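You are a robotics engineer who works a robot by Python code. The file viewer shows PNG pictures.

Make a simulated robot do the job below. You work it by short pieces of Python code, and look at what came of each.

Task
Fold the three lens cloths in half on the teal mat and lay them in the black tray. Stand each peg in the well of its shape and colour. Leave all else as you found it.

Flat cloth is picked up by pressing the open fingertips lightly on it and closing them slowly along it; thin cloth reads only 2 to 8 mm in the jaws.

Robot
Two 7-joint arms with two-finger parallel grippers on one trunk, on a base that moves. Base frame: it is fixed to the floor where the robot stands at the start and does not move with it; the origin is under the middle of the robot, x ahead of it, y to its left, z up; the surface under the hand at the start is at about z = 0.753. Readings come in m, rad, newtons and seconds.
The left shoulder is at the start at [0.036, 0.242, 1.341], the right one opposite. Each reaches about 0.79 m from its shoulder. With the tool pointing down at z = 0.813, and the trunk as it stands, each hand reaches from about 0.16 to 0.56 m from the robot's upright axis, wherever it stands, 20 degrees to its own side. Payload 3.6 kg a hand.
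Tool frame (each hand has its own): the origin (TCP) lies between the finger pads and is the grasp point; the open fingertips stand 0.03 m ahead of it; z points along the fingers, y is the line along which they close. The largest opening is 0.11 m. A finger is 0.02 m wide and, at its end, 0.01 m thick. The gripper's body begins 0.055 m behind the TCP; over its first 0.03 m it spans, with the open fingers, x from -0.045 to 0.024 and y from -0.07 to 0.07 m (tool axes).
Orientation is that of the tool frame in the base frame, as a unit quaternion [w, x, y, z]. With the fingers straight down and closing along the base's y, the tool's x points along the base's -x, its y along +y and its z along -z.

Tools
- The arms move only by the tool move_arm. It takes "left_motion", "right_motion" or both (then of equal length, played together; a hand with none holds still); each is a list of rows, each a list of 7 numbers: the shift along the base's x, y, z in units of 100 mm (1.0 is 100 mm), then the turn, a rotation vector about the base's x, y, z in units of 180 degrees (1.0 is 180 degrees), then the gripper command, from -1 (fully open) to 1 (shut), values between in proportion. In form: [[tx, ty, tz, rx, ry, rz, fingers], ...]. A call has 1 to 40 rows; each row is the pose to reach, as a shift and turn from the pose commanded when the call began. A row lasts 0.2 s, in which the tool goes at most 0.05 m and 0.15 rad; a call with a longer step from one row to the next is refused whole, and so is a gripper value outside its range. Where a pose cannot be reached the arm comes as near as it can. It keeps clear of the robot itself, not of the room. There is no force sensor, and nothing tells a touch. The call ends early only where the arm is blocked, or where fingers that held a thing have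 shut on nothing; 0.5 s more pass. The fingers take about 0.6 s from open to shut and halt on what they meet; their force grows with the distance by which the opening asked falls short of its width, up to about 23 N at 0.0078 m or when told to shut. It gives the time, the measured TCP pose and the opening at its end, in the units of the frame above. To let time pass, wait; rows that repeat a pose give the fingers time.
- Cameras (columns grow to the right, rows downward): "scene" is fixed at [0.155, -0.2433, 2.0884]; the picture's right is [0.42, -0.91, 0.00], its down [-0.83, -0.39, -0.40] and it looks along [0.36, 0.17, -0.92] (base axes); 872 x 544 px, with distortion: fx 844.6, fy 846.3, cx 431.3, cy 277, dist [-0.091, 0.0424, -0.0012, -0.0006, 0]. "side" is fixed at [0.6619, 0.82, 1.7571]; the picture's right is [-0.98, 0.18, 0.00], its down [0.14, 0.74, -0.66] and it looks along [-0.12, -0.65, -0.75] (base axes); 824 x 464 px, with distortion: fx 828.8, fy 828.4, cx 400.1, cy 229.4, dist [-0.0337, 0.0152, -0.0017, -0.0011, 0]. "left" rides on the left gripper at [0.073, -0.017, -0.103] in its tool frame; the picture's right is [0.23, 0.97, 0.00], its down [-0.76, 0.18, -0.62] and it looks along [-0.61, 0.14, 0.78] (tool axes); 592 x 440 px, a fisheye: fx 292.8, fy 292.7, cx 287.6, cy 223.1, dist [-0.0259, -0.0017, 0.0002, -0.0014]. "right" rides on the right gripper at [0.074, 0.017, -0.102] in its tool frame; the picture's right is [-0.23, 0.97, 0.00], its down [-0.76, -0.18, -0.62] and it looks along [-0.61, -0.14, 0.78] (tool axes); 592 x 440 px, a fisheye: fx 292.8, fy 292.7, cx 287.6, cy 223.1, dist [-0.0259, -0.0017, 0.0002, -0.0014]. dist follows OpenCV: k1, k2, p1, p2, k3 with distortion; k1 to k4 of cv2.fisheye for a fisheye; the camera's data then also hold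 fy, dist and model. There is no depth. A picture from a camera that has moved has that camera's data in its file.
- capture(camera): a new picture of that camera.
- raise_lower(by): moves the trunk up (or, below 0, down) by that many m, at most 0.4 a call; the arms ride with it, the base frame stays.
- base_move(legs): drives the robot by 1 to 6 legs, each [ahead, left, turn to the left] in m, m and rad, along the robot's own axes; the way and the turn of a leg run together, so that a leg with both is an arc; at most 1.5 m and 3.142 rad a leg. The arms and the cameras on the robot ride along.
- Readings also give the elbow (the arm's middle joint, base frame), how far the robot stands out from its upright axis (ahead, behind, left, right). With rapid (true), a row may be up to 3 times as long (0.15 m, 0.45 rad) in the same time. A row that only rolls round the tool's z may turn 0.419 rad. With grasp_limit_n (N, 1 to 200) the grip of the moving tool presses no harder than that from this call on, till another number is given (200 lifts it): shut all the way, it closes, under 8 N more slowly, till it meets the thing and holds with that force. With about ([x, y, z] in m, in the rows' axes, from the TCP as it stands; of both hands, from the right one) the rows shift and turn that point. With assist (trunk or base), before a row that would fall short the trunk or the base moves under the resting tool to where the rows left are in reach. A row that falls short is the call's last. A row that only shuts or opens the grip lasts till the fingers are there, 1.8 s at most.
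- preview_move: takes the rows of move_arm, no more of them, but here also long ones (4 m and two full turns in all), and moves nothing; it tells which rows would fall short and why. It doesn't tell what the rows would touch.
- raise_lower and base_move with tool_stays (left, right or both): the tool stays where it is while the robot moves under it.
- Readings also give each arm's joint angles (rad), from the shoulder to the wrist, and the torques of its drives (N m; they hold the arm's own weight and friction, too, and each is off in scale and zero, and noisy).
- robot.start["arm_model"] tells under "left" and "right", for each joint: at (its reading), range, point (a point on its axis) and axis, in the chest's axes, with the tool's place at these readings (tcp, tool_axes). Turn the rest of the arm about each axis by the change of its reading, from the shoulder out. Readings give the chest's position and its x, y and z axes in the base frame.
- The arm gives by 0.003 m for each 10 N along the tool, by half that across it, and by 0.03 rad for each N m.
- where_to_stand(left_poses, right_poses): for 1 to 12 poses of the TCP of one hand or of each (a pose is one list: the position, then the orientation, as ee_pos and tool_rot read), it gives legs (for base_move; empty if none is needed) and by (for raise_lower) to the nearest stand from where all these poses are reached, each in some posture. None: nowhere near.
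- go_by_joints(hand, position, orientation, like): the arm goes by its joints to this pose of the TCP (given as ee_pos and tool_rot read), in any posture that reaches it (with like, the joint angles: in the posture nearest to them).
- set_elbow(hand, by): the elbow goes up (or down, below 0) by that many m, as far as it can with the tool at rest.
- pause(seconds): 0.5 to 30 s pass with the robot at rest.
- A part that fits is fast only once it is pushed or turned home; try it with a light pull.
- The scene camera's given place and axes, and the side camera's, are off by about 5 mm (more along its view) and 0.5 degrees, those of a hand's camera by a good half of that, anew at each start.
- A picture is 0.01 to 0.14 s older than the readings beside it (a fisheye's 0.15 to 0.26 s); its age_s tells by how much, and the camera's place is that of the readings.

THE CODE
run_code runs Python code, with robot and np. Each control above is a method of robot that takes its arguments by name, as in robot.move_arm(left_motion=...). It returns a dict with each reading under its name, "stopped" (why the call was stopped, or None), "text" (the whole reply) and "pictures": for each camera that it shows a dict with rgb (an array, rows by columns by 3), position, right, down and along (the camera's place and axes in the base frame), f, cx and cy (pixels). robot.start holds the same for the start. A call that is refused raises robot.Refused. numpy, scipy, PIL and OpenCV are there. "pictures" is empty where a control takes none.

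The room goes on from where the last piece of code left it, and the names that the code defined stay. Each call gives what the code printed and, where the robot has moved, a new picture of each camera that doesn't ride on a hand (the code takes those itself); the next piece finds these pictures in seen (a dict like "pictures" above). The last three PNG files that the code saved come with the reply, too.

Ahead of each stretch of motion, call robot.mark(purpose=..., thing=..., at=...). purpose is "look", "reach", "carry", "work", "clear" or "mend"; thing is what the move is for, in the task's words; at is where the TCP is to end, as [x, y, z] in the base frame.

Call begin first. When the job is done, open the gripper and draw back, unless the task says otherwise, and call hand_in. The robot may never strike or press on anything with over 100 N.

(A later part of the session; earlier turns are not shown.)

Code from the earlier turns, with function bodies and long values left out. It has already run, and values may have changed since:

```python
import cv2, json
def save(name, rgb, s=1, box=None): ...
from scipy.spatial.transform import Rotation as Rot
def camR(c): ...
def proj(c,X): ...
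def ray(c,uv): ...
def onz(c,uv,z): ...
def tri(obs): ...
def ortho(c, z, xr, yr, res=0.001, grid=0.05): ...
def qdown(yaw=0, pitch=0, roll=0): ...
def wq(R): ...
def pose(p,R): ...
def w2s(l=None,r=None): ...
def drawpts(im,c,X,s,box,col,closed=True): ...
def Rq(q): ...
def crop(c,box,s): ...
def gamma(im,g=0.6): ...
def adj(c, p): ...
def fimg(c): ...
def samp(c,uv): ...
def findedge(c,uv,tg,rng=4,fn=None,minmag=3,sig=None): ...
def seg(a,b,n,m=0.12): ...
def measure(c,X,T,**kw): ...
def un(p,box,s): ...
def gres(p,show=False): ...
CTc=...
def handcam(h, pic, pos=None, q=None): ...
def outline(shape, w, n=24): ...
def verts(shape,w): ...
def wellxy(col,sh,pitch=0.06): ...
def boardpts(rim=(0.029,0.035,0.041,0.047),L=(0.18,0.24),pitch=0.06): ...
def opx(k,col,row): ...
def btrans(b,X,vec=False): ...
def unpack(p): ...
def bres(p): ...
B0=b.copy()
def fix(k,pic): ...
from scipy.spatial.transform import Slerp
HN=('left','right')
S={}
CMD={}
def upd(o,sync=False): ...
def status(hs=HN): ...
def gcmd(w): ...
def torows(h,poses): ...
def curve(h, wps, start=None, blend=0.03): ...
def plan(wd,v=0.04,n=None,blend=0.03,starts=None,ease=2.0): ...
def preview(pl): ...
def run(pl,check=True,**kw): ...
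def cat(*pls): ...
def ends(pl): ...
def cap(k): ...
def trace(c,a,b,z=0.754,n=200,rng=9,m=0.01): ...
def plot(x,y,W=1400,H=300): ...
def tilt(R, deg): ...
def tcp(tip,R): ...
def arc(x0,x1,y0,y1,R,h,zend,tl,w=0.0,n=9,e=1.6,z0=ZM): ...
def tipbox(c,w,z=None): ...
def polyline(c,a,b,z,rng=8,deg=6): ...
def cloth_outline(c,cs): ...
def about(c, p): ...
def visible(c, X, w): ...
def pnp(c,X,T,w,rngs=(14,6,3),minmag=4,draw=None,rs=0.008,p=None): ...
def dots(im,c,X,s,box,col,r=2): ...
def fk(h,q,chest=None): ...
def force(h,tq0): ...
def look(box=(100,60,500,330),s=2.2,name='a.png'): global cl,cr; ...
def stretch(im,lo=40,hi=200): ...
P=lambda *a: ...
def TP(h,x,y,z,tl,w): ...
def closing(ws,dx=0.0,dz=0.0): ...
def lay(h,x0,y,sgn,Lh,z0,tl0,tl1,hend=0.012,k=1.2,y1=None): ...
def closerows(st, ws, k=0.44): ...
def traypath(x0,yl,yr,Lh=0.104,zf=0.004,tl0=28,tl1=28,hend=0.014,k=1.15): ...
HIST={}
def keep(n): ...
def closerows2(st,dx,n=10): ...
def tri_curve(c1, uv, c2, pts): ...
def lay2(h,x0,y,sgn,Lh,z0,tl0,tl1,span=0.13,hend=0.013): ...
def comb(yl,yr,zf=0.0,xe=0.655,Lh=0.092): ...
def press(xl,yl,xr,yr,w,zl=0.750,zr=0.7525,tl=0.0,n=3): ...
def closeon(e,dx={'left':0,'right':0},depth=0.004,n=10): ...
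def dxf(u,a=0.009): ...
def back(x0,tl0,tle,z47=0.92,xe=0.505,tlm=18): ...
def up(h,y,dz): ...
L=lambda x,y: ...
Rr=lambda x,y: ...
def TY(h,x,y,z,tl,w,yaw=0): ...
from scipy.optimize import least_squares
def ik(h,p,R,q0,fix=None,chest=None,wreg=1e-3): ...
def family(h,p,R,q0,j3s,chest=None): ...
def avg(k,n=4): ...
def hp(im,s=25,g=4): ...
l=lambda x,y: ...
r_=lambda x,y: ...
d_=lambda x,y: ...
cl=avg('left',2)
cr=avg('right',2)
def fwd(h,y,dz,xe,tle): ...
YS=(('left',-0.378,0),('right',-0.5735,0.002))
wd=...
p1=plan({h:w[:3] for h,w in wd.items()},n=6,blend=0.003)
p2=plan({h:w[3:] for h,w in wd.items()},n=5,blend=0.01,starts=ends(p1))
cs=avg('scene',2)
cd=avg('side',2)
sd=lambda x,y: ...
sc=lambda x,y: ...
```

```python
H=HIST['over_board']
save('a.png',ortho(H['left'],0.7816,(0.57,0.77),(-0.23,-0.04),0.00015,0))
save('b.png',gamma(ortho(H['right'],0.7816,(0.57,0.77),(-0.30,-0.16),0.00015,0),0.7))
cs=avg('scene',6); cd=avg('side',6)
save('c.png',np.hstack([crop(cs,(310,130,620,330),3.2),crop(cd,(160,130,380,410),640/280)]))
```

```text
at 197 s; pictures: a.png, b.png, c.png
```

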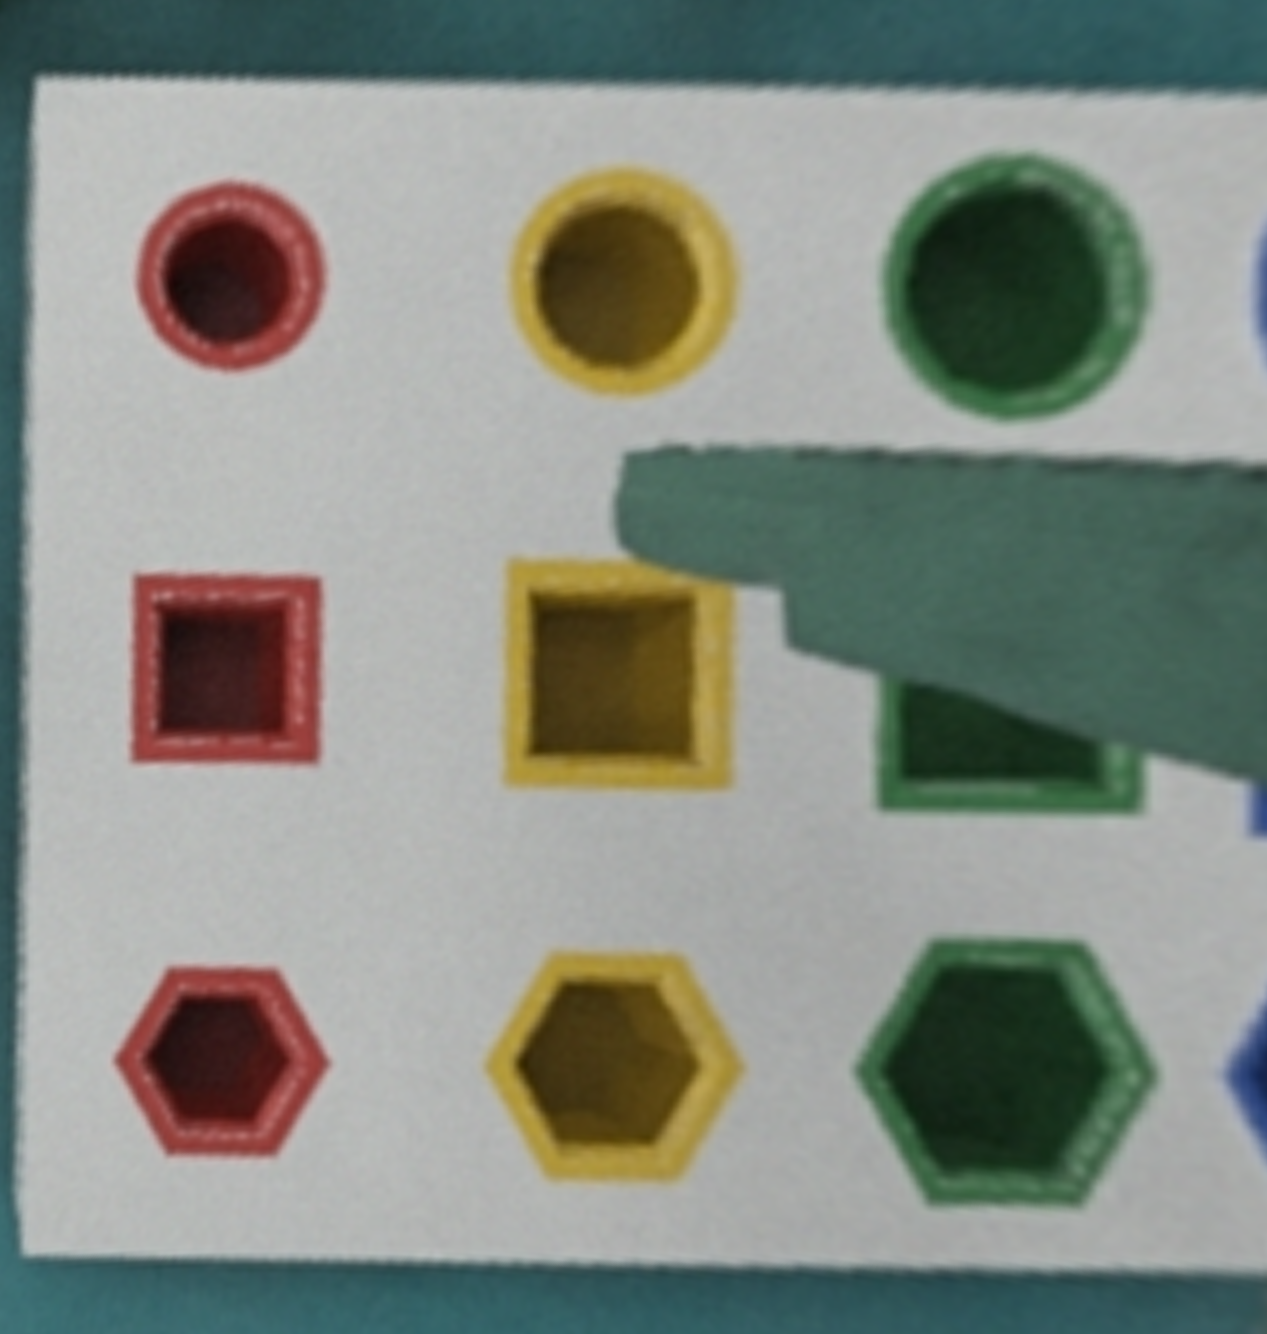

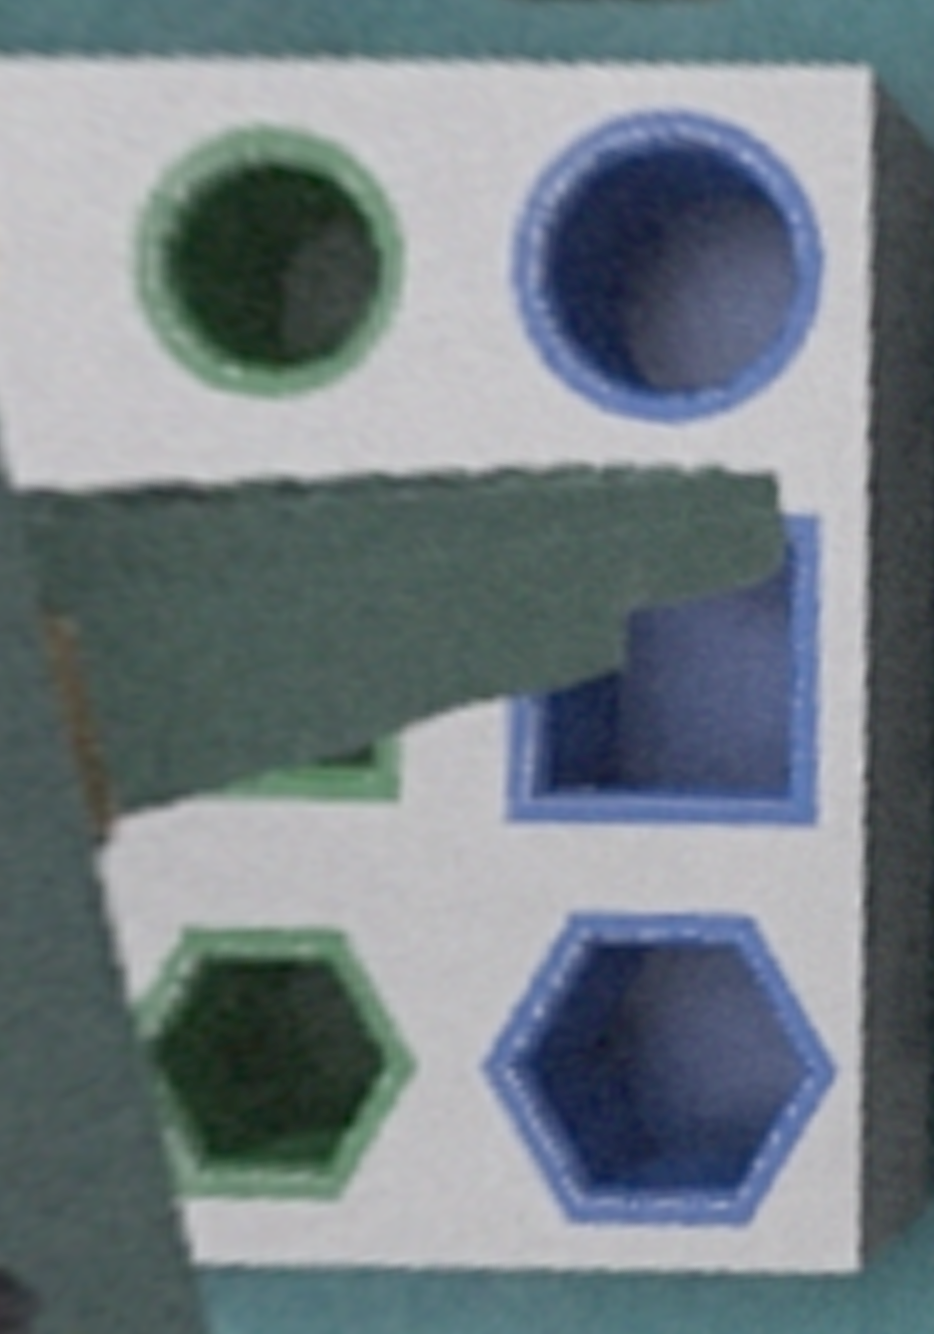

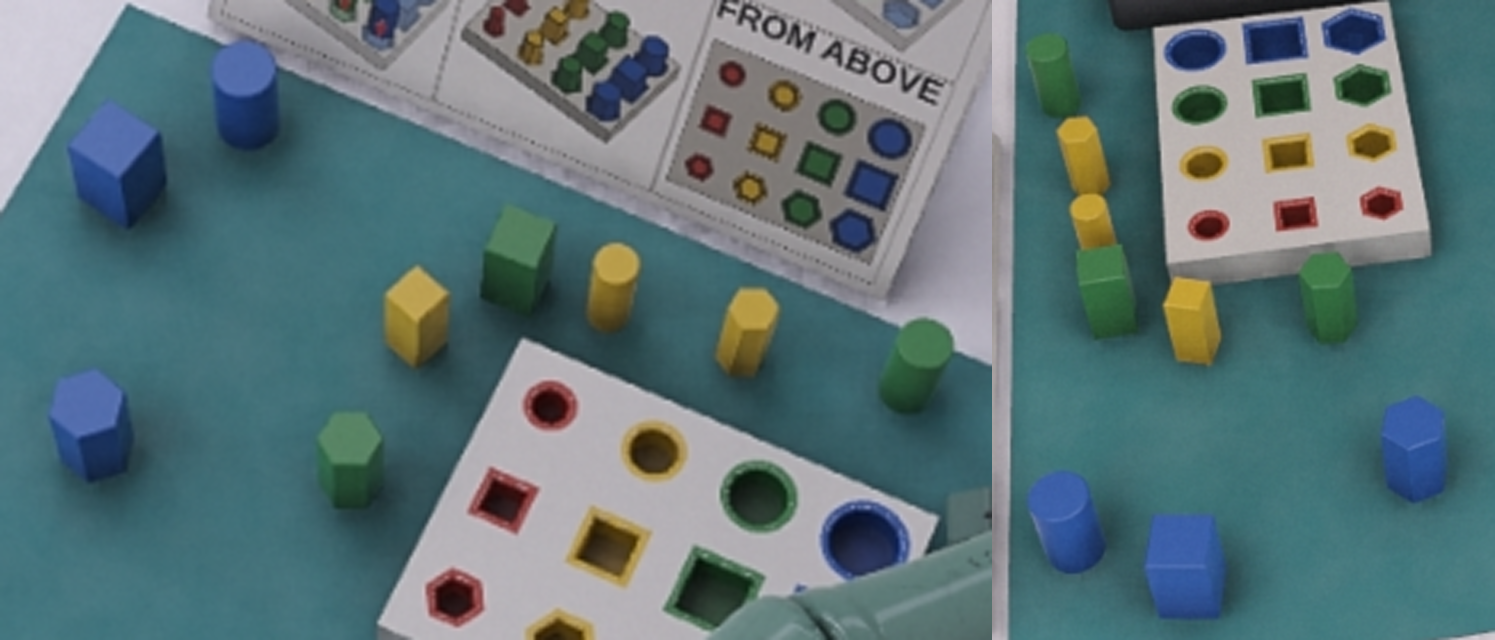

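```python
from scipy.spatial import ConvexHull
WID={'red':0.0175,'yellow':0.0235,'green':0.0295,'blue':0.0355}
def pegverts(sh,w,h,ch=0.0008):
    return np.vstack([verts(sh,w-2*ch)+[0,0,0],verts(sh,w)+[0,0,ch],verts(sh,w)+[0,0,h-ch],verts(sh,w-2*ch)+[0,0,h]])
def pegR(p): return Rot.from_rotvec([p[6],p[7],0])*Rot.from_rotvec([0,0,p[3]])
def pegworld(sh,p):
    # p = x,y,z(bottom),yaw,w,h,rx,ry ; leans about the middle of its top third
    V=pegverts(sh,p[4],p[5]); return pegR(p).apply(V)+p[:3]
def silh(c,sh,p,step=2.0):
    V=pegworld(sh,p); uv=proj(c,V); hv=ConvexHull(uv).vertices; I=[];J=[];A=[]
    for i,j in zip(hv,np.roll(hv,-1)):
        Ln=np.linalg.norm(uv[j]-uv[i])
        if sh!='round' and Ln<3.5: continue
        if sh=='round' and Ln<step*1.5: ts=[0.5] if Ln>0.3 and (i%2==0 or Ln>step*0.7) else []
        else:
            m=min(0.4,2.0/Ln); ts=np.linspace(m,1-m,max(1,int(Ln/step)))
        for t in ts: I.append(i);J.append(j);A.append(t)
    return np.array(I),np.array(J),np.array(A)[:,None]
PEG={}
def inside_others(c,uv,me,grow=2.5,pegs=None):
    bad=np.zeros(len(uv),bool); pegs=pegs or PEG
    d0=np.linalg.norm(pegs[me][:2]-c['position'][:2]) if me in pegs else 0
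    for k,p in pegs.items():
        if k==me: continue
        V=pegworld(k[1],p); q=(V-c['position'])@camR(c).T
        if (q[:,2]<0.02).any(): continue
        hull=cv2.convexHull(proj(c,V).astype(np.float32))
        front=np.linalg.norm(p[:2]-c['position'][:2])<d0
        if front or k[0]==me[0]:
            bad|=np.array([cv2.pointPolygonTest(hull,(float(u[0]),float(u[1])),True)>-grow for u in uv])
    return bad
def fitpeg(cams,k,p0,free=(0,1,3),rngs=(5,3,2),w=None,prior=None,minmag=2.5,verbose=True):
    p=np.array(p0,float); sh=k[1]; free=[i for i in free if not(i==3 and sh=='round')]
    sc=np.array([1e-3,1e-3,1e-3,0.03,1e-3,1e-3,0.02,0.02])
    for rng in rngs:
        obs=[]
        for c in cams:
            I,J,A=silh(c,sh,p); V=pegworld(sh,p); X=V[I]*(1-A)+V[J]*A; T=V[J]-V[I]; T/=np.linalg.norm(T,axis=1)[:,None]
            e,n,ok,mag=measure(c,X,T,rng=rng,minmag=minmag)
            if 'hand' in c: ok&=visible(c,X,w if w is not None else S[c['hand']+'_gripper_width'])
            ok&=~inside_others(c,proj(c,X),k)
            obs.append((c,I[ok],J[ok],A[ok],e[ok],n[ok]))
        def f(x):
            q=p.copy(); q[free]=x; V=pegworld(sh,q); r=[]
            for c,I,J,A,e,n in obs:
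                if len(I)==0: continue
                d=((proj(c,V[I]*(1-A)+V[J]*A)-e)*n).sum(1)/max(0.5,rng/5); r.append(d/np.sqrt(np.sqrt(1+d*d)))
            pr=(x-np.array(p0)[free])/(sc[free]*(prior if prior is not None else 20))
            return np.concatenate(r+[pr])
        s=least_squares(f,p[free],x_scale=sc[free]); p[free]=s.x
    sd=np.sqrt(np.diag(np.linalg.inv(s.jac.T@s.jac))); N=sum(len(o[1]) for o in obs)
    if verbose: print(k,'xyz',np.round(p[:3],4),'yaw %.1f w %.1f h %.1f lean %.1f %.1f'%(np.degrees(p[3]),p[4]*1e3,p[5]*1e3,np.degrees(p[6]),np.degrees(p[7])),'sd',np.round(sd/np.where(sc[free]>0.01,np.pi/180,1e-3),2),'n',N,'cost/n %.2f'%(s.cost/max(N,1)))
    fitpeg.cost=s.cost/max(N,1); fitpeg.obs=obs
    return p
def showpeg(c,k,p,size=300,m=12):
    V=pegworld(k[1],p); uv=proj(c,V); ce=(uv.min(0)+uv.max(0))/2; r=int(np.ptp(uv,axis=0).max()/2+m)
    s=size/(2*r); M=np.array([[s,0,-(ce[0]-r)*s],[0,s,-(ce[1]-r)*s]])
    im=gamma(cv2.warpAffine(np.ascontiguousarray(c['rgb']),M,(size,size),flags=cv2.INTER_CUBIC),0.8)
    I,J,A=silh(c,k[1],p,step=max(2,r/12)); 
    for u in (proj(c,V[I]*(1-A)+V[J]*A)-(ce-r))*s: cv2.circle(im,(int(round(u[0])),int(round(u[1]))),1,(255,255,255),-1)
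    return im
R0={('red','round'):(0.470,-0.045,0),('red','square'):(0.347,-0.037,-12),('red','hex'):(0.487,-0.342,0),('yellow','round'):(0.808,-0.076,0),('yellow','square'):(0.746,0.011,-20),('yellow','hex'):(0.813,-0.152,0),('green','round'):(0.835,-0.240,0),('green','square'):(0.801,-0.023,0),('green','hex'):(0.657,0.009,0),('blue','round'):(0.832,0.156,0),('blue','square'):(0.763,0.2,-10),('blue','hex'):(0.617,0.14,0)}
for k,v in R0.items(): PEG[k]=np.array([v[0],v[1],0.753,np.radians(v[2]),WID[k[0]],0.06,0,0])
for it in range(2):
  for k in R0:
    best=None
    for dy in ([0] if k[1]=='round' or it else ([-20,0,20] if k[1]=='hex' else [-15,0,15])):
        p0=PEG[k].copy(); p0[3]+=np.radians(dy); p=fitpeg([cs,cd],k,p0,verbose=False,rngs=(4,3,2))
        if best is None or fitpeg.cost<best[0]: best=(fitpeg.cost,p)
    PEG[k]=best[1]
    if it: fitpeg([cs,cd],k,PEG[k],free=(0,1,2,3,4,5),rngs=(2,2))
ks=list(R0)
save('a.png',np.vstack([np.hstack([showpeg(c,k,PEG[k],280,6) for k in ks[i:i+6]]) for i in (0,6) for c in (cs,cd)]))
```

```text
('red', 'round') xyz [ 0.4709 -0.0443  0.753 ] yaw 0.0 w 17.2 h 59.6 lean 0.0 0.0 sd [0.13 0.2  0.59 0.24 0.83] n 70 cost/n 0.04
('red', 'square') xyz [ 0.3477 -0.0368  0.7529] yaw -16.8 w 18.1 h 59.6 lean 0.0 0.0 sd [0.14 0.22 0.6  1.38 0.31 0.86] n 70 cost/n 0.05
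('red', 'hex') xyz [ 0.4884 -0.3437  0.7532] yaw 2.4 w 17.1 h 60.7 lean 0.0 0.0 sd [0.16 0.21 0.69 2.87 0.27 0.96] n 60 cost/n 0.07
('yellow', 'round') xyz [ 0.8079 -0.0822  0.755 ] yaw 0.0 w 24.1 h 58.3 lean 0.0 0.0 sd [0.2  0.2  1.12 0.31 1.37] n 50 cost/n 0.07
('yellow', 'square') xyz [0.747  0.0064 0.7536] yaw -20.7 w 24.1 h 59.5 lean 0.0 0.0 sd [0.12 0.18 0.48 1.23 0.22 0.67] n 88 cost/n 0.07
('yellow', 'hex') xyz [ 0.8142 -0.158   0.7536] yaw 28.9 w 23.7 h 60.1 lean 0.0 0.0 sd [0.15 0.19 0.77 2.07 0.24 0.92] n 70 cost/n 0.05
('green', 'round') xyz [ 0.834  -0.2481  0.7513] yaw 0.0 w 27.7 h 63.0 lean 0.0 0.0 sd [0.17 0.21 0.7  0.3  0.92] n 80 cost/n 0.18
('green', 'square') xyz [ 0.8016 -0.0295  0.7524] yaw 1.0 w 29.6 h 60.4 lean 0.0 0.0 sd [0.13 0.2  0.46 0.83 0.32 0.68] n 99 cost/n 0.18
('green', 'hex') xyz [0.6565 0.0028 0.7521] yaw -35.4 w 29.8 h 60.3 lean 0.0 0.0 sd [0.12 0.19 0.52 2.07 0.25 0.73] n 86 cost/n 0.12
('blue', 'round') xyz [0.8322 0.1498 0.7525] yaw 0.0 w 35.7 h 59.9 lean 0.0 0.0 sd [0.13 0.16 0.46 0.26 0.7 ] n 110 cost/n 0.24
('blue', 'square') xyz [0.7627 0.1941 0.7519] yaw -10.8 w 35.8 h 60.5 lean 0.0 0.0 sd [0.11 0.14 0.43 0.54 0.2  0.61] n 121 cost/n 0.09
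('blue', 'hex') xyz [0.617  0.1349 0.7523] yaw -15.9 w 35.6 h 60.2 lean 0.0 0.0 sd [0.11 0.15 0.47 1.15 0.26 0.71] n 104 cost/n 0.09
at 197 s; pictures: a.png
```

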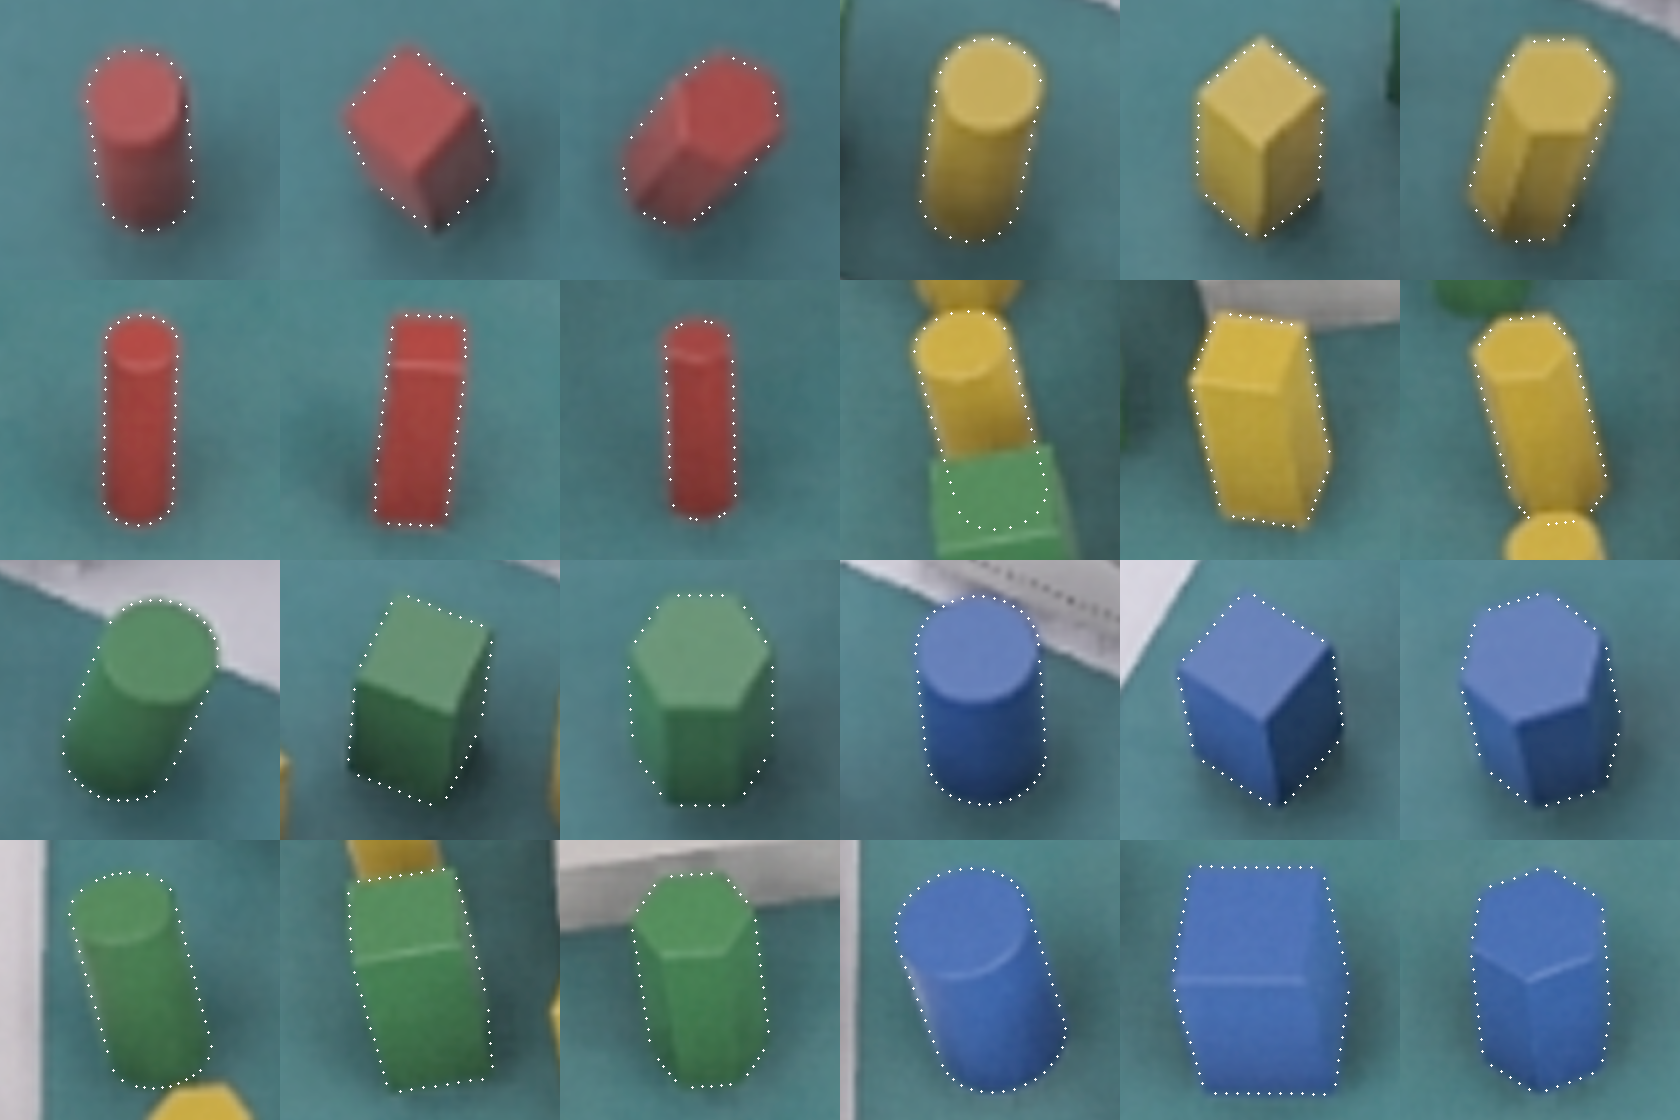

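```python
WID={'red':0.018,'yellow':0.024,'green':0.030,'blue':0.036}
for k in PEG:
    PEG[k][4]=WID[k[0]]; PEG[k]=fitpeg([cs,cd],k,PEG[k],rngs=(2,2),verbose=False)
PEG0={k:v.copy() for k,v in PEG.items()}
for k,p in PEG.items(): print(k,p[:2].round(4),round(np.degrees(p[3]),1))
ims=[]
for n,h,k,w in (('beige_hover','left',('red','round'),0.049),('beige_hover','left',('red','square'),0.049),('beige_hover','right',('red','hex'),0.049),('beige_rel','left',('red','hex'),0.038),('over_board','left',('yellow','round'),0.04),('over_board','right',('green','round'),0.04)):
    c=HIST[n][h]; p=fitpeg([c],k,PEG[k],rngs=(16,8,4,2),w=w); p=fitpeg([c],k,p,free=(0,1,2,3,4,6,7),rngs=(3,2),w=w); ims.append(showpeg(c,k,p,300))
save('a.png',np.hstack(ims))
XB,TB,IB=boardpts(rim=(0.0285,0.0345,0.0405,0.0465))
for h in HN:
    p=pnp(HIST['over_board'][h],btrans(B0,XB),btrans(B0,TB,True),0.04)
```

```text
('red', 'round') [ 0.4709 -0.0443] 0.0
('red', 'square') [ 0.3477 -0.0367] -16.4
('red', 'hex') [ 0.4884 -0.344 ] -3.7
('yellow', 'round') [ 0.8081 -0.0822] 0.0
('yellow', 'square') [0.7471 0.0063] -20.9
('yellow', 'hex') [ 0.8143 -0.1582] 28.2
('green', 'round') [ 0.8341 -0.2481] 0.0
('green', 'square') [ 0.8016 -0.0294] 1.6
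('green', 'hex') [0.6565 0.003 ] -36.0
('blue', 'round') [0.8321 0.15  ] 0.0
('blue', 'square') [0.7627 0.1944] -10.5
('blue', 'hex') [0.617 0.135] -15.0
('red', 'round') xyz [ 0.4675 -0.0419  0.753 ] yaw 0.0 w 18.0 h 60.0 lean 0.0 0.0 sd [0.1  0.06] n 78 cost/n 0.55
('red', 'round') xyz [ 0.4689 -0.0425  0.7484] yaw 0.0 w 18.0 h 60.0 lean -0.1 0.1 sd [1.7  0.58 5.11 0.7  0.29 0.83] n 78 cost/n 0.06
('red', 'square') xyz [ 0.3471 -0.0343  0.753 ] yaw -14.2 w 18.0 h 60.0 lean 0.0 0.0 sd [0.1  0.06 0.55] n 108 cost/n 0.68
('red', 'square') xyz [ 0.3437 -0.035   0.7446] yaw -15.4 w 18.6 h 60.0 lean -0.2 -0.6 sd [1.54 0.28 3.91 0.49 0.54 0.15 0.78] n 107 cost/n 0.06
('red', 'hex') xyz [ 0.4843 -0.3447  0.753 ] yaw -6.0 w 18.0 h 60.0 lean 0.0 0.0 sd [0.1  0.05 0.79] n 96 cost/n 0.27
('red', 'hex') xyz [ 0.4867 -0.3446  0.7495] yaw 1.0 w 17.9 h 60.0 lean -0.5 0.3 sd [2.4  0.5  4.71 1.16 0.61 0.3  1.36] n 96 cost/n 0.11
('red', 'hex') xyz [ 0.4869 -0.3409  0.753 ] yaw -4.3 w 18.0 h 60.0 lean 0.0 0.0 sd [0.05 0.05 0.68] n 88 cost/n 0.49
('red', 'hex') xyz [ 0.4864 -0.3413  0.7512] yaw -0.6 w 17.9 h 60.0 lean -0.2 0.3 sd [0.96 0.8  7.53 0.56 1.23 0.23 0.23] n 86 cost/n 0.06
('yellow', 'round') xyz [ 0.8047 -0.0779  0.753 ] yaw 0.0 w 24.0 h 60.0 lean 0.0 0.0 sd [0.17 0.09] n 79 cost/n 0.37
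('yellow', 'round') xyz [ 0.7996 -0.0764  0.7613] yaw 0.0 w 22.3 h 60.0 lean -1.1 -3.3 sd [4.75 1.45 7.44 0.93 0.6  1.92] n 78 cost/n 0.04
('green', 'round') xyz [ 0.836  -0.2482  0.753 ] yaw 0.0 w 30.0 h 60.0 lean 0.0 0.0 sd [0.21 0.15] n 43 cost/n 0.12
('green', 'round') xyz [ 0.8341 -0.2501  0.755 ] yaw 0.0 w 28.8 h 60.0 lean -0.7 0.7 sd [5.84 4.48 8.39 1.9  2.32 3.86] n 44 cost/n 0.11
left true-told mm [ 1.1 -4.2  3.4] deg [-0.06 -0.11  0.16] sd [0.3 0.2 0.2] n 257 cost 20.4
right true-told mm [-0.1  0.9 -1. ] deg [0.16 0.22 0.1 ] sd [0.5 0.4 0.4] n 140 cost 2.6
at 197 s; pictures: a.png
```

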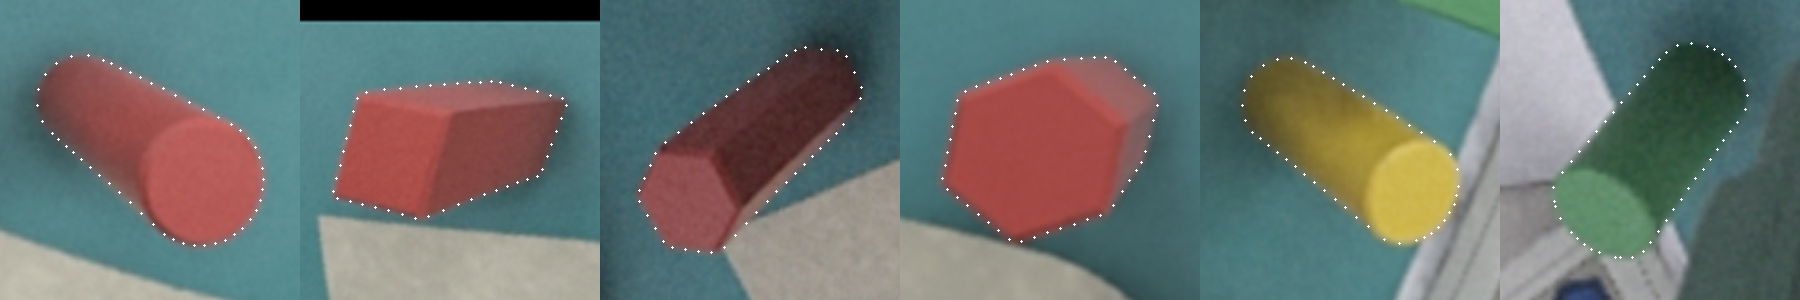

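```python
c=HIST['cloths_done']['left']; ct=CTc['left']
def ontool(uv,x=0.01):
    v=ray(ct,uv)[0]; t=(x-ct['position'][0])/v[0]; return (ct['position']+v*t).round(4)
for n,p in (('tip in',(379,232)),('tip out',(348,231)),('step lo',(335,268)),('step hi',(316,272)),('base out',(277,377)),('base in',(352,400))): print(n,ontool(L(*p)))
def chest_at(bx,by,hd,dz):
    x=0.0558+0.36*(-dz-0.164); pit=0.156+0.98*(-dz-0.164)
    Rz=Rot.from_rotvec([0,0,hd]); return np.array([bx,by,0])+Rz.apply([x,0,1.3424+dz]),(Rz*Rot.from_rotvec([0,pit,0])).as_matrix()
def well(k): return btrans(B0,wellxy(k[0],k[1]))
GS=0.012; GD=0.008   # grasp point: GS ahead of the TCP, GD under the peg's top
def gpose(xy,zb,psi,th):
    R=qdown(psi,th); G=np.array([xy[0],xy[1],zb+0.06-GD]); return G-R.apply([0,0,GS]),R
BY=np.degrees(B0[3])
def test(st,k,pg,pp,th,q0):
    ch=chest_at(*st); out=[]
    for xy,zb,ps in ((PEG[k],0.835,pg),(PEG[k],0.753,pg),(well(k),0.835,pp),(well(k),0.758,pp)):
        p,R=gpose(xy,zb,ps,th); q,e=ik('left',p,R,q0,chest=ch); q0=q; out.append((q,e))
    print(k,pg,pp,th,'err',[round(e*1000,1) for q,e in out],'J4',[round(q[3],2) for q,e in out],'J2',[round(q[1],2) for q,e in out],'J6',[round(q[5],2) for q,e in out],'J7',[round(q[6],2) for q,e in out])
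    return q0
q0=[1.6,0.2,-1.8,1.3,1.8,-1.4,-0.2]
NEAR=(0.04,-0.25,0,-0.164); FAR=(0.06,-0.25,-0.45,-0.164)
q=test(NEAR,('red','hex'),-93,-90.6,0,q0)
q0=[1.6,0.2,-1.8,1.3,1.8,-1.2,-1.6]
test(NEAR,('red','square'),-16,-0.6,10,q0); test(NEAR,('red','round'),-5,-5,24,q0)
for k,pg,pp,th in ((('green','round'),-17,-10,28),(('yellow','round'),-2,-5,25),(('yellow','hex'),-1.5,-30.6,25),(('blue','round'),20,-10,28),(('blue','square'),-10.7,-0.6,25),(('yellow','square'),-21,-0.6,20),(('green','square'),1.3,-0.6,25),(('blue','hex'),14.5,-30.6,15),(('green','hex'),-6,-30.6,15)):
    test(FAR,k,pg,pp,th,q0)
```

```text
tip in [ 0.01   -0.0206  0.0294]
tip out [ 0.01   -0.0301  0.0261]
step lo [ 0.01   -0.0298  0.003 ]
step hi [ 0.01   -0.0343 -0.0006]
base out [ 0.01   -0.0337 -0.0397]
base in [ 0.01   -0.0185 -0.0419]
('red', 'hex') -93 -90.6 0 err [np.float64(0.0), np.float64(0.0), np.float64(0.0), np.float64(0.0)] J4 [np.float64(1.32), np.float64(1.19), np.float64(1.33), np.float64(1.21)] J2 [np.float64(-0.12), np.float64(-0.16), np.float64(0.48), np.float64(0.43)] J6 [np.float64(-1.55), np.float64(-1.43), np.float64(-1.57), np.float64(-1.42)] J7 [np.float64(0.26), np.float64(0.18), np.float64(-0.27), np.float64(-0.37)]
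('red', 'square') -16 -0.6 10 err [np.float64(17.8), np.float64(0.0), np.float64(0.0), np.float64(0.0)] J4 [np.float64(2.51), np.float64(2.43), np.float64(1.16), np.float64(1.02)] J2 [np.float64(1.08), np.float64(1.06), np.float64(0.42), np.float64(0.36)] J6 [np.float64(-1.73), np.float64(-1.58), np.float64(-1.69), np.float64(-1.5)] J7 [np.float64(1.72), np.float64(1.69), np.float64(1.24), np.float64(1.12)]
('red', 'round') -5 -5 24 err [np.float64(0.0), np.float64(0.0), np.float64(0.0), np.float64(0.0)] J4 [np.float64(2.32), np.float64(2.17), np.float64(1.05), np.float64(0.88)] J2 [np.float64(0.99), np.float64(0.93), np.float64(0.38), np.float64(0.3)] J6 [np.float64(-1.62), np.float64(-1.45), np.float64(-1.37), np.float64(-1.17)] J7 [np.float64(1.81), np.float64(1.77), np.float64(1.02), np.float64(0.9)]
('green', 'round') -17 -10 28 err [np.float64(0.0), np.float64(0.0), np.float64(0.0), np.float64(0.0)] J4 [np.float64(1.08), np.float64(0.88), np.float64(1.73), np.float64(1.6)] J2 [np.float64(0.47), np.float64(0.41), np.float64(0.73), np.float64(0.69)] J6 [np.float64(0.62), np.float64(0.53), np.float64(0.8), np.float64(0.73)] J7 [np.float64(-2.59), np.float64(-2.6), np.float64(-1.85), np.float64(-1.69)]
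('yellow', 'round') -2 -5 25 err [np.float64(0.0), np.float64(0.0), np.float64(0.0), np.float64(0.0)] J4 [np.float64(1.37), np.float64(1.22), np.float64(1.74), np.float64(1.62)] J2 [np.float64(0.88), np.float64(0.81), np.float64(0.9), np.float64(0.84)] J6 [np.float64(0.75), np.float64(0.58), np.float64(0.86), np.float64(0.74)] J7 [np.float64(-2.38), np.float64(-2.27), np.float64(-1.99), np.float64(-1.82)]
('yellow', 'hex') -1.5 -30.6 25 err [np.float64(0.0), np.float64(0.0), np.float64(0.0), np.float64(0.0)] J4 [np.float64(1.29), np.float64(1.13), np.float64(2.2), np.float64(2.07)] J2 [np.float64(0.67), np.float64(0.61), np.float64(1.24), np.float64(1.14)] J6 [np.float64(0.75), np.float64(0.62), np.float64(0.96), np.float64(0.81)] J7 [np.float64(-2.27), np.float64(-2.19), np.float64(-2.28), np.float64(-2.03)]
('blue', 'round') 20 -10 28 err [np.float64(0.1), np.float64(0.0), np.float64(0.0), np.float64(0.0)] J4 [np.float64(1.01), np.float64(0.8), np.float64(1.63), np.float64(1.5)] J2 [np.float64(1.14), np.float64(1.04), np.float64(0.64), np.float64(0.59)] J6 [np.float64(0.74), np.float64(0.57), np.float64(0.95), np.float64(0.85)] J7 [np.float64(-2.63), np.float64(-2.68), np.float64(-1.9), np.float64(-1.78)]
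('blue', 'square') -10.7 -0.6 25 err [np.float64(34.9), np.float64(32.8), np.float64(0.0), np.float64(24.9)] J4 [np.float64(1.38), np.float64(1.23), np.float64(1.82), np.float64(1.78)] J2 [np.float64(1.81), np.float64(1.77), np.float64(2.53), np.float64(2.57)] J6 [np.float64(0.51), np.float64(0.39), np.float64(1.11), np.float64(0.85)] J7 [np.float64(-3.0), np.float64(-3.0), np.float64(-1.63), np.float64(-1.4)]
('yellow', 'square') -21 -0.6 20 err [np.float64(0.0), np.float64(0.0), np.float64(0.0), np.float64(0.0)] J4 [np.float64(1.55), np.float64(1.41), np.float64(1.94), np.float64(1.82)] J2 [np.float64(1.37), np.float64(1.27), np.float64(1.14), np.float64(1.07)] J6 [np.float64(-1.08), np.float64(-0.81), np.float64(-1.39), np.float64(-1.2)] J7 [np.float64(0.6), np.float64(0.52), np.float64(1.77), np.float64(1.78)]
('green', 'square') 1.3 -0.6 25 err [np.float64(0.0), np.float64(0.0), np.float64(0.0), np.float64(0.0)] J4 [np.float64(1.4), np.float64(1.26), np.float64(1.93), np.float64(1.8)] J2 [np.float64(1.01), np.float64(0.93), np.float64(0.79), np.float64(0.73)] J6 [np.float64(0.78), np.float64(0.58), np.float64(1.08), np.float64(0.99)] J7 [np.float64(-2.41), np.float64(-2.29), np.float64(-1.67), np.float64(-1.52)]
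('blue', 'hex') 14.5 -30.6 15 err [np.float64(197.9), np.float64(0.1), np.float64(0.0), np.float64(0.0)] J4 [np.float64(2.33), np.float64(1.79), np.float64(1.96), np.float64(1.85)] J2 [np.float64(1.31), np.float64(1.7), np.float64(0.88), np.float64(0.82)] J6 [np.float64(-2.21), np.float64(0.93), np.float64(1.33), np.float64(1.18)] J7 [np.float64(-3.0), np.float64(-2.39), np.float64(-2.41), np.float64(-2.33)]
('green', 'hex') -6 -30.6 15 err [np.float64(196.9), np.float64(0.1), np.float64(0.0), np.float64(0.0)] J4 [np.float64(2.36), np.float64(1.81), np.float64(2.05), np.float64(1.94)] J2 [np.float64(0.97), np.float64(1.35), np.float64(0.94), np.float64(0.88)] J6 [np.float64(-2.17), np.float64(0.86), np.float64(1.02), np.float64(0.89)] J7 [np.float64(-3.0), np.float64(-2.38), np.float64(-2.32), np.float64(-2.18)]
at 197 s; pictures: none, as the robot has not moved
```

```python
def test(st,k,pg,pp,th,q0):
    ch=chest_at(*st); out=[]
    for xy,zb,ps in ((PEG[k],0.82,pg),(PEG[k],0.753,pg),(well(k),0.835,pp),(well(k),0.758,pp)):
        p,R=gpose(xy,zb,ps,th); q,e=ik('left',p,R,q0,{2:-1.85},chest=ch); out.append((q,e))
    Q=np.array([q for q,e in out])
    print(k,pg,pp,th,'err',np.round([e*1000 for q,e in out],1),'J2',Q[:,1].round(2),'J4',Q[:,3].round(2),'J5',Q[:,4].round(1),'J6',Q[:,5].round(2),'J7',Q[:,6].round(2))
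NEAR=(0.0398,-0.4642,-0.003,-0.164); FAR=(0.06,-0.24,-0.38,-0.164)
test(NEAR,('red','hex'),-93,-90.6,0,[1.6,0.2,-1.8,1.3,1.8,-1.4,-0.2])
q0=[1.6,0.5,-1.8,1.3,1.8,-1.2,1.2]
test(NEAR,('red','square'),-16,-0.6,12,q0); test(NEAR,('red','round'),10,10,27,q0)
for k,pg,pp,th in ((('green','round'),-12,-8,27),(('yellow','round'),-2,-2,22),(('yellow','hex'),-1.5,-30.6,22),(('blue','round'),15,-5,28),(('blue','square'),-10.7,-0.6,22),(('yellow','square'),-21,-0.6,18),(('green','square'),1.3,-0.6,22),(('blue','hex'),14.5,-30.6,15),(('blue','hex'),-45.5,-30.6,15),(('green','hex'),-6,-30.6,15)):
    test(FAR,k,pg,pp,th,q0)
```

```text
('red', 'hex') -93 -90.6 0 err [0. 0. 0. 0.] J2 [0.56 0.53 0.86 0.79] J4 [1.86 1.76 1.23 1.1 ] J5 [1.9 1.7 2.1 2. ] J6 [-1.54 -1.47 -1.54 -1.37] J7 [ 0.16  0.11 -0.76 -0.87]
('red', 'square') -16 -0.6 12 err [0. 0. 0. 0.] J2 [1.83 1.69 0.79 0.71] J4 [2.32 2.2  1.11 0.96] J5 [1.6 1.3 2.  1.9] J6 [-1.19 -0.92 -1.29 -1.12] J7 [0.61 0.66 0.68 0.57]
('red', 'round') 10 10 27 err [0. 0. 0. 0.] J2 [1.53 1.42 0.71 0.62] J4 [2.16 2.04 1.03 0.84] J5 [1.2 0.9 1.7 1.7] J6 [-1.1  -0.93 -1.01 -0.84] J7 [1.38 1.48 0.89 0.78]
('green', 'round') -12 -8 27 err [0. 0. 0. 0.] J2 [0.43 0.33 0.8  0.74] J4 [0.85 0.63 1.62 1.49] J5 [1.7 1.7 1.4 1.2] J6 [-1.04 -0.89 -1.26 -1.11] J7 [1.02 0.88 1.61 1.6 ]
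('yellow', 'round') -2 -2 22 err [0. 0. 0. 0.] J2 [0.86 0.79 0.92 0.85] J4 [1.21 1.07 1.62 1.5 ] J5 [1.7 1.6 1.5 1.4] J6 [-1.12 -0.96 -1.3  -1.13] J7 [1.12 1.06 1.56 1.54]
('yellow', 'hex') -1.5 -30.6 22 err [0. 0. 0. 0.] J2 [0.67 0.59 1.18 1.11] J4 [1.08 0.93 2.11 1.99] J5 [1.7 1.6 1.4 1.2] J6 [-1.16 -1.02 -1.23 -1.07] J7 [1.22 1.15 1.27 1.29]
('blue', 'round') 15 -5 28 err [0. 0. 0. 0.] J2 [1.11 0.99 0.62 0.56] J4 [0.93 0.74 1.51 1.38] J5 [1.7 1.8 1.4 1.3] J6 [-0.92 -0.74 -1.32 -1.19] J7 [0.84 0.71 1.76 1.74]
('blue', 'square') -10.7 -0.6 22 err [0. 0. 0. 0.] J2 [1.36 1.25 0.64 0.59] J4 [1.08 0.92 1.68 1.56] J5 [2.1 2.2 1.5 1.4] J6 [-0.97 -0.79 -1.48 -1.35] J7 [ 0.11 -0.06  1.98  1.95]
('yellow', 'square') -21 -0.6 18 err [0. 0. 0. 0.] J2 [1.2  1.12 0.99 0.93] J4 [1.45 1.33 1.83 1.72] J5 [1.8 1.7 1.6 1.4] J6 [-1.09 -0.91 -1.41 -1.25] J7 [0.61 0.54 1.74 1.72]
('green', 'square') 1.3 -0.6 22 err [0. 0. 0. 0.] J2 [0.98 0.9  0.83 0.77] J4 [1.26 1.12 1.8  1.69] J5 [1.6 1.6 1.5 1.3] J6 [-1.11 -0.94 -1.45 -1.32] J7 [1.11 1.06 1.91 1.9 ]
('blue', 'hex') 14.5 -30.6 15 err [0. 0. 0. 0.] J2 [1.69 1.58 0.75 0.7 ] J4 [1.89 1.78 1.87 1.76] J5 [1.6 1.4 1.6 1.4] J6 [-1.25 -0.99 -1.37 -1.25] J7 [1.29 1.3  1.45 1.42]
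('blue', 'hex') -45.5 -30.6 15 err [0. 0. 0. 0.] J2 [1.71 1.6  0.75 0.7 ] J4 [1.73 1.62 1.87 1.76] J5 [2.  1.9 1.6 1.4] J6 [-1.14 -0.86 -1.37 -1.25] J7 [-0.13 -0.25  1.45  1.42]
('green', 'hex') -6 -30.6 15 err [0. 0. 0. 0.] J2 [1.37 1.29 0.94 0.89] J4 [1.87 1.77 1.97 1.86] J5 [1.6 1.4 1.6 1.4] J6 [-1.26 -1.06 -1.35 -1.21] J7 [1.23 1.22 1.36 1.33]
at 197 s; pictures: none, as the robot has not moved
```

```python
def boxpts(lo,hi,st=0.005):
    ax=[np.linspace(a,b,max(2,int(np.ceil((b-a)/st))+1)) for a,b in zip(lo,hi)]
    G=np.stack(np.meshgrid(*ax,indexing='ij'),-1).reshape(-1,3)
    on=(np.isclose(G,lo)|np.isclose(G,hi)).any(1); return G[on]
BODY=np.vstack([boxpts((-0.045,-0.07,-0.085),(0.024,0.07,-0.055),0.008),boxpts((0.055,-0.04,-0.125),(0.095,0.005,-0.085),0.008)])
FING=np.vstack([boxpts((-0.01,0,0),(0.01,0.0105,0.03),0.004),boxpts((-0.011,0,-0.055),(0.011,0.016,0),0.006)])
def handpts(w):
    a=FING+[0,w/2,0]; return np.vstack([a,a*[1,-1,1]]),BODY
def sdprism(P,sh,p):
    q=pegR(p).inv().apply(P-p[:3])
    if sh=='round': d=np.hypot(q[:,0],q[:,1])-p[4]/2
    else:
        k=4 if sh=='square' else 6; t=np.arange(k)*2*np.pi/k; d=(q[:,:2]@np.array([np.cos(t),np.sin(t)])).max(1)-p[4]/2
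    e=np.abs(q[:,2]-p[5]/2)-p[5]/2
    return np.hypot(np.maximum(d,0),np.maximum(e,0))+np.minimum(np.maximum(d,e),0)
def sdbox(P,lo,hi):
    d=np.maximum(np.array(lo)-P,P-np.array(hi)); return np.linalg.norm(np.maximum(d,0),axis=1)+np.minimum(d.max(1),0)
HELD=None   # (name, points in the tool frame)
def clear1(pose,held=None,skip=()):
    p,R,w=pose; out={}
    if held is not None: w=WID[held[0][0]]
    F,Bd=handpts(w); parts={'finger':R.apply(F)+p,'body':R.apply(Bd)+p}
    if held is not None: parts['peg']=R.apply(held[1])+p
    for n,Pp in parts.items():
        for k,q in PEG.items():
            if (held is not None and k==held[0]) or np.linalg.norm(q[:2]-p[:2])>0.2: continue
            out[(n,k)]=sdprism(Pp,k[1],q).min()
        out[(n,'board')]=sdbox(Pp,(0.579,-0.29,0.7),(0.762,-0.048,0.7816)).min()
        out[(n,'tray')]=sdbox(Pp,(0.571,-0.63,0.7),(0.792,-0.317,0.794)).min()
        out[(n,'sheet')]=sdbox(Pp-np.c_[0.15*(Pp[:,2]-0.753),0*Pp[:,:2]],(0.863,-0.23,0.7),(1.0,0.24,1.2)).min()
    return {k:v for k,v in out.items() if k not in skip and k[1] not in skip}
def dense(poses,start,n=3):
    out=[]; a=start
    for b in poses:
        sl=Slerp([0,1],Rot.concatenate([a[1],b[1]]))
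        for u in np.linspace(0,1,n+1)[1:]: out.append((a[0]*(1-u)+b[0]*u,sl(u),a[2]*(1-u)+b[2]*u))
        a=b
    return out
def clearance(poses,start=None,held=None,skip=(),top=3,verbose=True):
    best={}
    for i,ps in enumerate(dense(poses,start or CMD['left'])):
        for k,v in clear1(ps,held,skip).items():
            if k not in best or v<best[k][0]: best[k]=(v,i//3)
    o=sorted(best.items(),key=lambda kv:kv[1][0])[:top]
    if verbose: print('  clearance:',['%s-%s %.0fmm@%d'%(k[0],k[1] if isinstance(k[1],str) else ' '.join(k[1]),v[0]*1000,v[1]) for k,v in o])
    return o[0][1][0]
def heldpts(k,p,tp,tR):
    V=verts(k[1],p[4]); 
    if k[1]!='round': V=np.vstack([V*(1-u)+np.roll(V,1,0)*u for u in np.linspace(0,1,6)[:-1]])
    P=np.vstack([V+[0,0,z] for z in np.linspace(0,0.06,7)]+[V*0.5,[[0,0,0]]]); return (k,tR.inv().apply(pegR(p).apply(P)+p[:3]-tp))
TOFF=np.array([-0.002,0.003,-0.001])   # told minus true, left hand, last known
def psi_for(k,yaw,want):
    if k[1]=='round': return want
    per,off=(90,0) if k[1]=='square' else (60,30); a=np.degrees(yaw)+off
    return a+per*np.round((want-a)/per)
HOV=0.046
def hoverpose(k,want,th,extra=0.022):
    p,R=gpose(PEG[k][:2]+TOFF[:2],0.753+HOV+TOFF[2],psi_for(k,PEG[k][3],want),th); return (p,R,WID[k[0]]+extra)
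k=('red','hex'); hv=hoverpose(k,-93,0); print(hv[0])
mid=(np.array([0.54,-0.352,0.895]),tilt(qdown(-92),3),0.04)
wd={'left':[mid,(hv[0]+[0.008,0,0.012],hv[1],hv[2]),hv],'right':[TP('right',0.62,-0.60,0.885,18,0.04),TP('right',0.55,-0.62,0.895,20,0.04),TP('right',0.54,-0.623,0.897,20,0.04)]}
pl=plan(wd,v=0.04,blend=0.02); print(len(pl['left']),preview(pl)[:200]); clearance(pl['left'])
```

```text
[ 0.48641578 -0.34103778  0.862     ]
9 every row is in reach
  clearance: ['finger-red hex 21mm@8', 'finger-tray 64mm@0', 'finger-board 90mm@8']
at 197 s; pictures: scene, side
```

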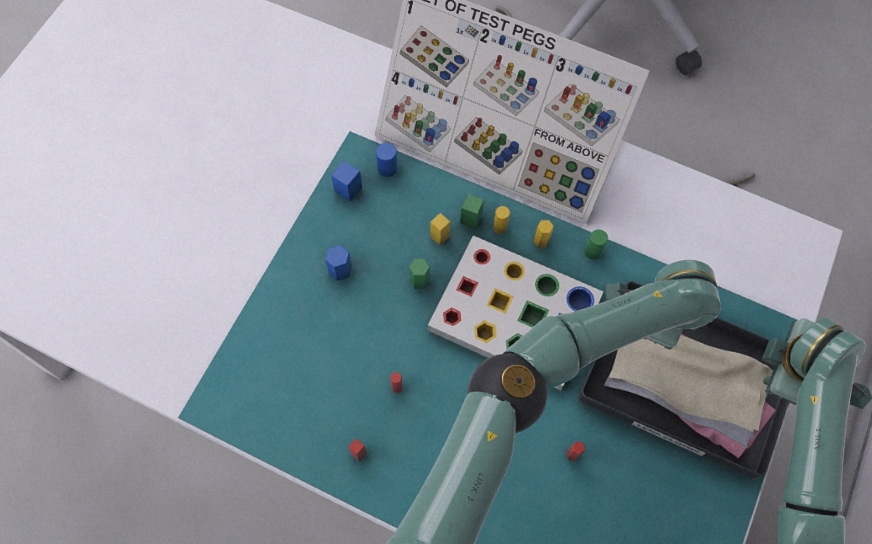

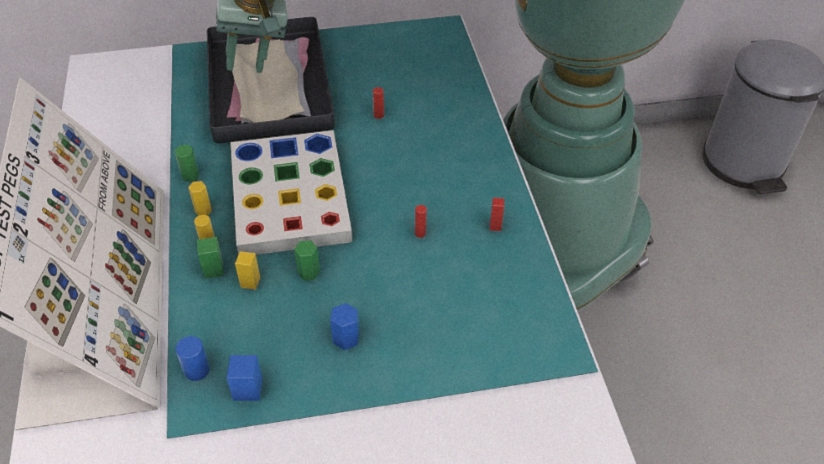

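```python
robot.mark(purpose='reach',thing='red hex peg',at=[0.486,-0.341,0.817])
run(pl); status()
def seepeg(k,free=(0,1,2,3),rngs=(16,8,4,2,2),p0=None,**kw):
    global cl
    cl=avg('left',2)
    if p0 is None: p0=PEG[k].copy(); p0[:3]+=TOFF
    p=fitpeg([cl],k,p0,free=(0,1),rngs=rngs[:2],verbose=False,**kw)
    return fitpeg([cl],k,p,free=free,rngs=rngs[1:],**kw)
pt=seepeg(k)
save('a.png',np.hstack([cv2.resize(cl['rgb'],(807,600),interpolation=cv2.INTER_CUBIC),showpeg(cl,k,pt,600,25)]))
```

```text
t 199.6 stopped None base [0.0398, -0.4642, -0.003] chest [0.0959, -0.4634, 1.1784] [0.9878, -0.0017, -0.1556]
left [0.4858, -0.3417, 0.8617] err mm [-0.6 -0.7 -0.3] deg [ 0.2  0.1 -0.2] w 0.0391 elbow [0.396, -0.085, 1.149] 
   q [1.667, 0.541, -1.897, 1.848, 1.845, -1.48, 0.133] tq [13.72, -1.28, 10.12, 1.36, 0.23, -0.16, 0.06]
right [0.529, -0.623, 0.9248] err mm [-0.7  0.  -0.4] deg [ 0.1 -0.1 -0.1] w 0.0391 elbow [0.295, -0.7851, 0.9318] 
   q [0.712, 0.305, -0.534, 2.037, 2.367, 2.742, 1.072] tq [12.36, 1.35, 1.03, 4.57, -0.18, -0.04, -0.06]
('red', 'hex') xyz [ 0.4853 -0.3431  0.7488] yaw -1.5 w 18.0 h 60.0 lean 0.0 0.0 sd [0.07 0.27 0.55 0.86] n 75 cost/n 0.06
at 200 s; pictures: scene, side, a.png
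```

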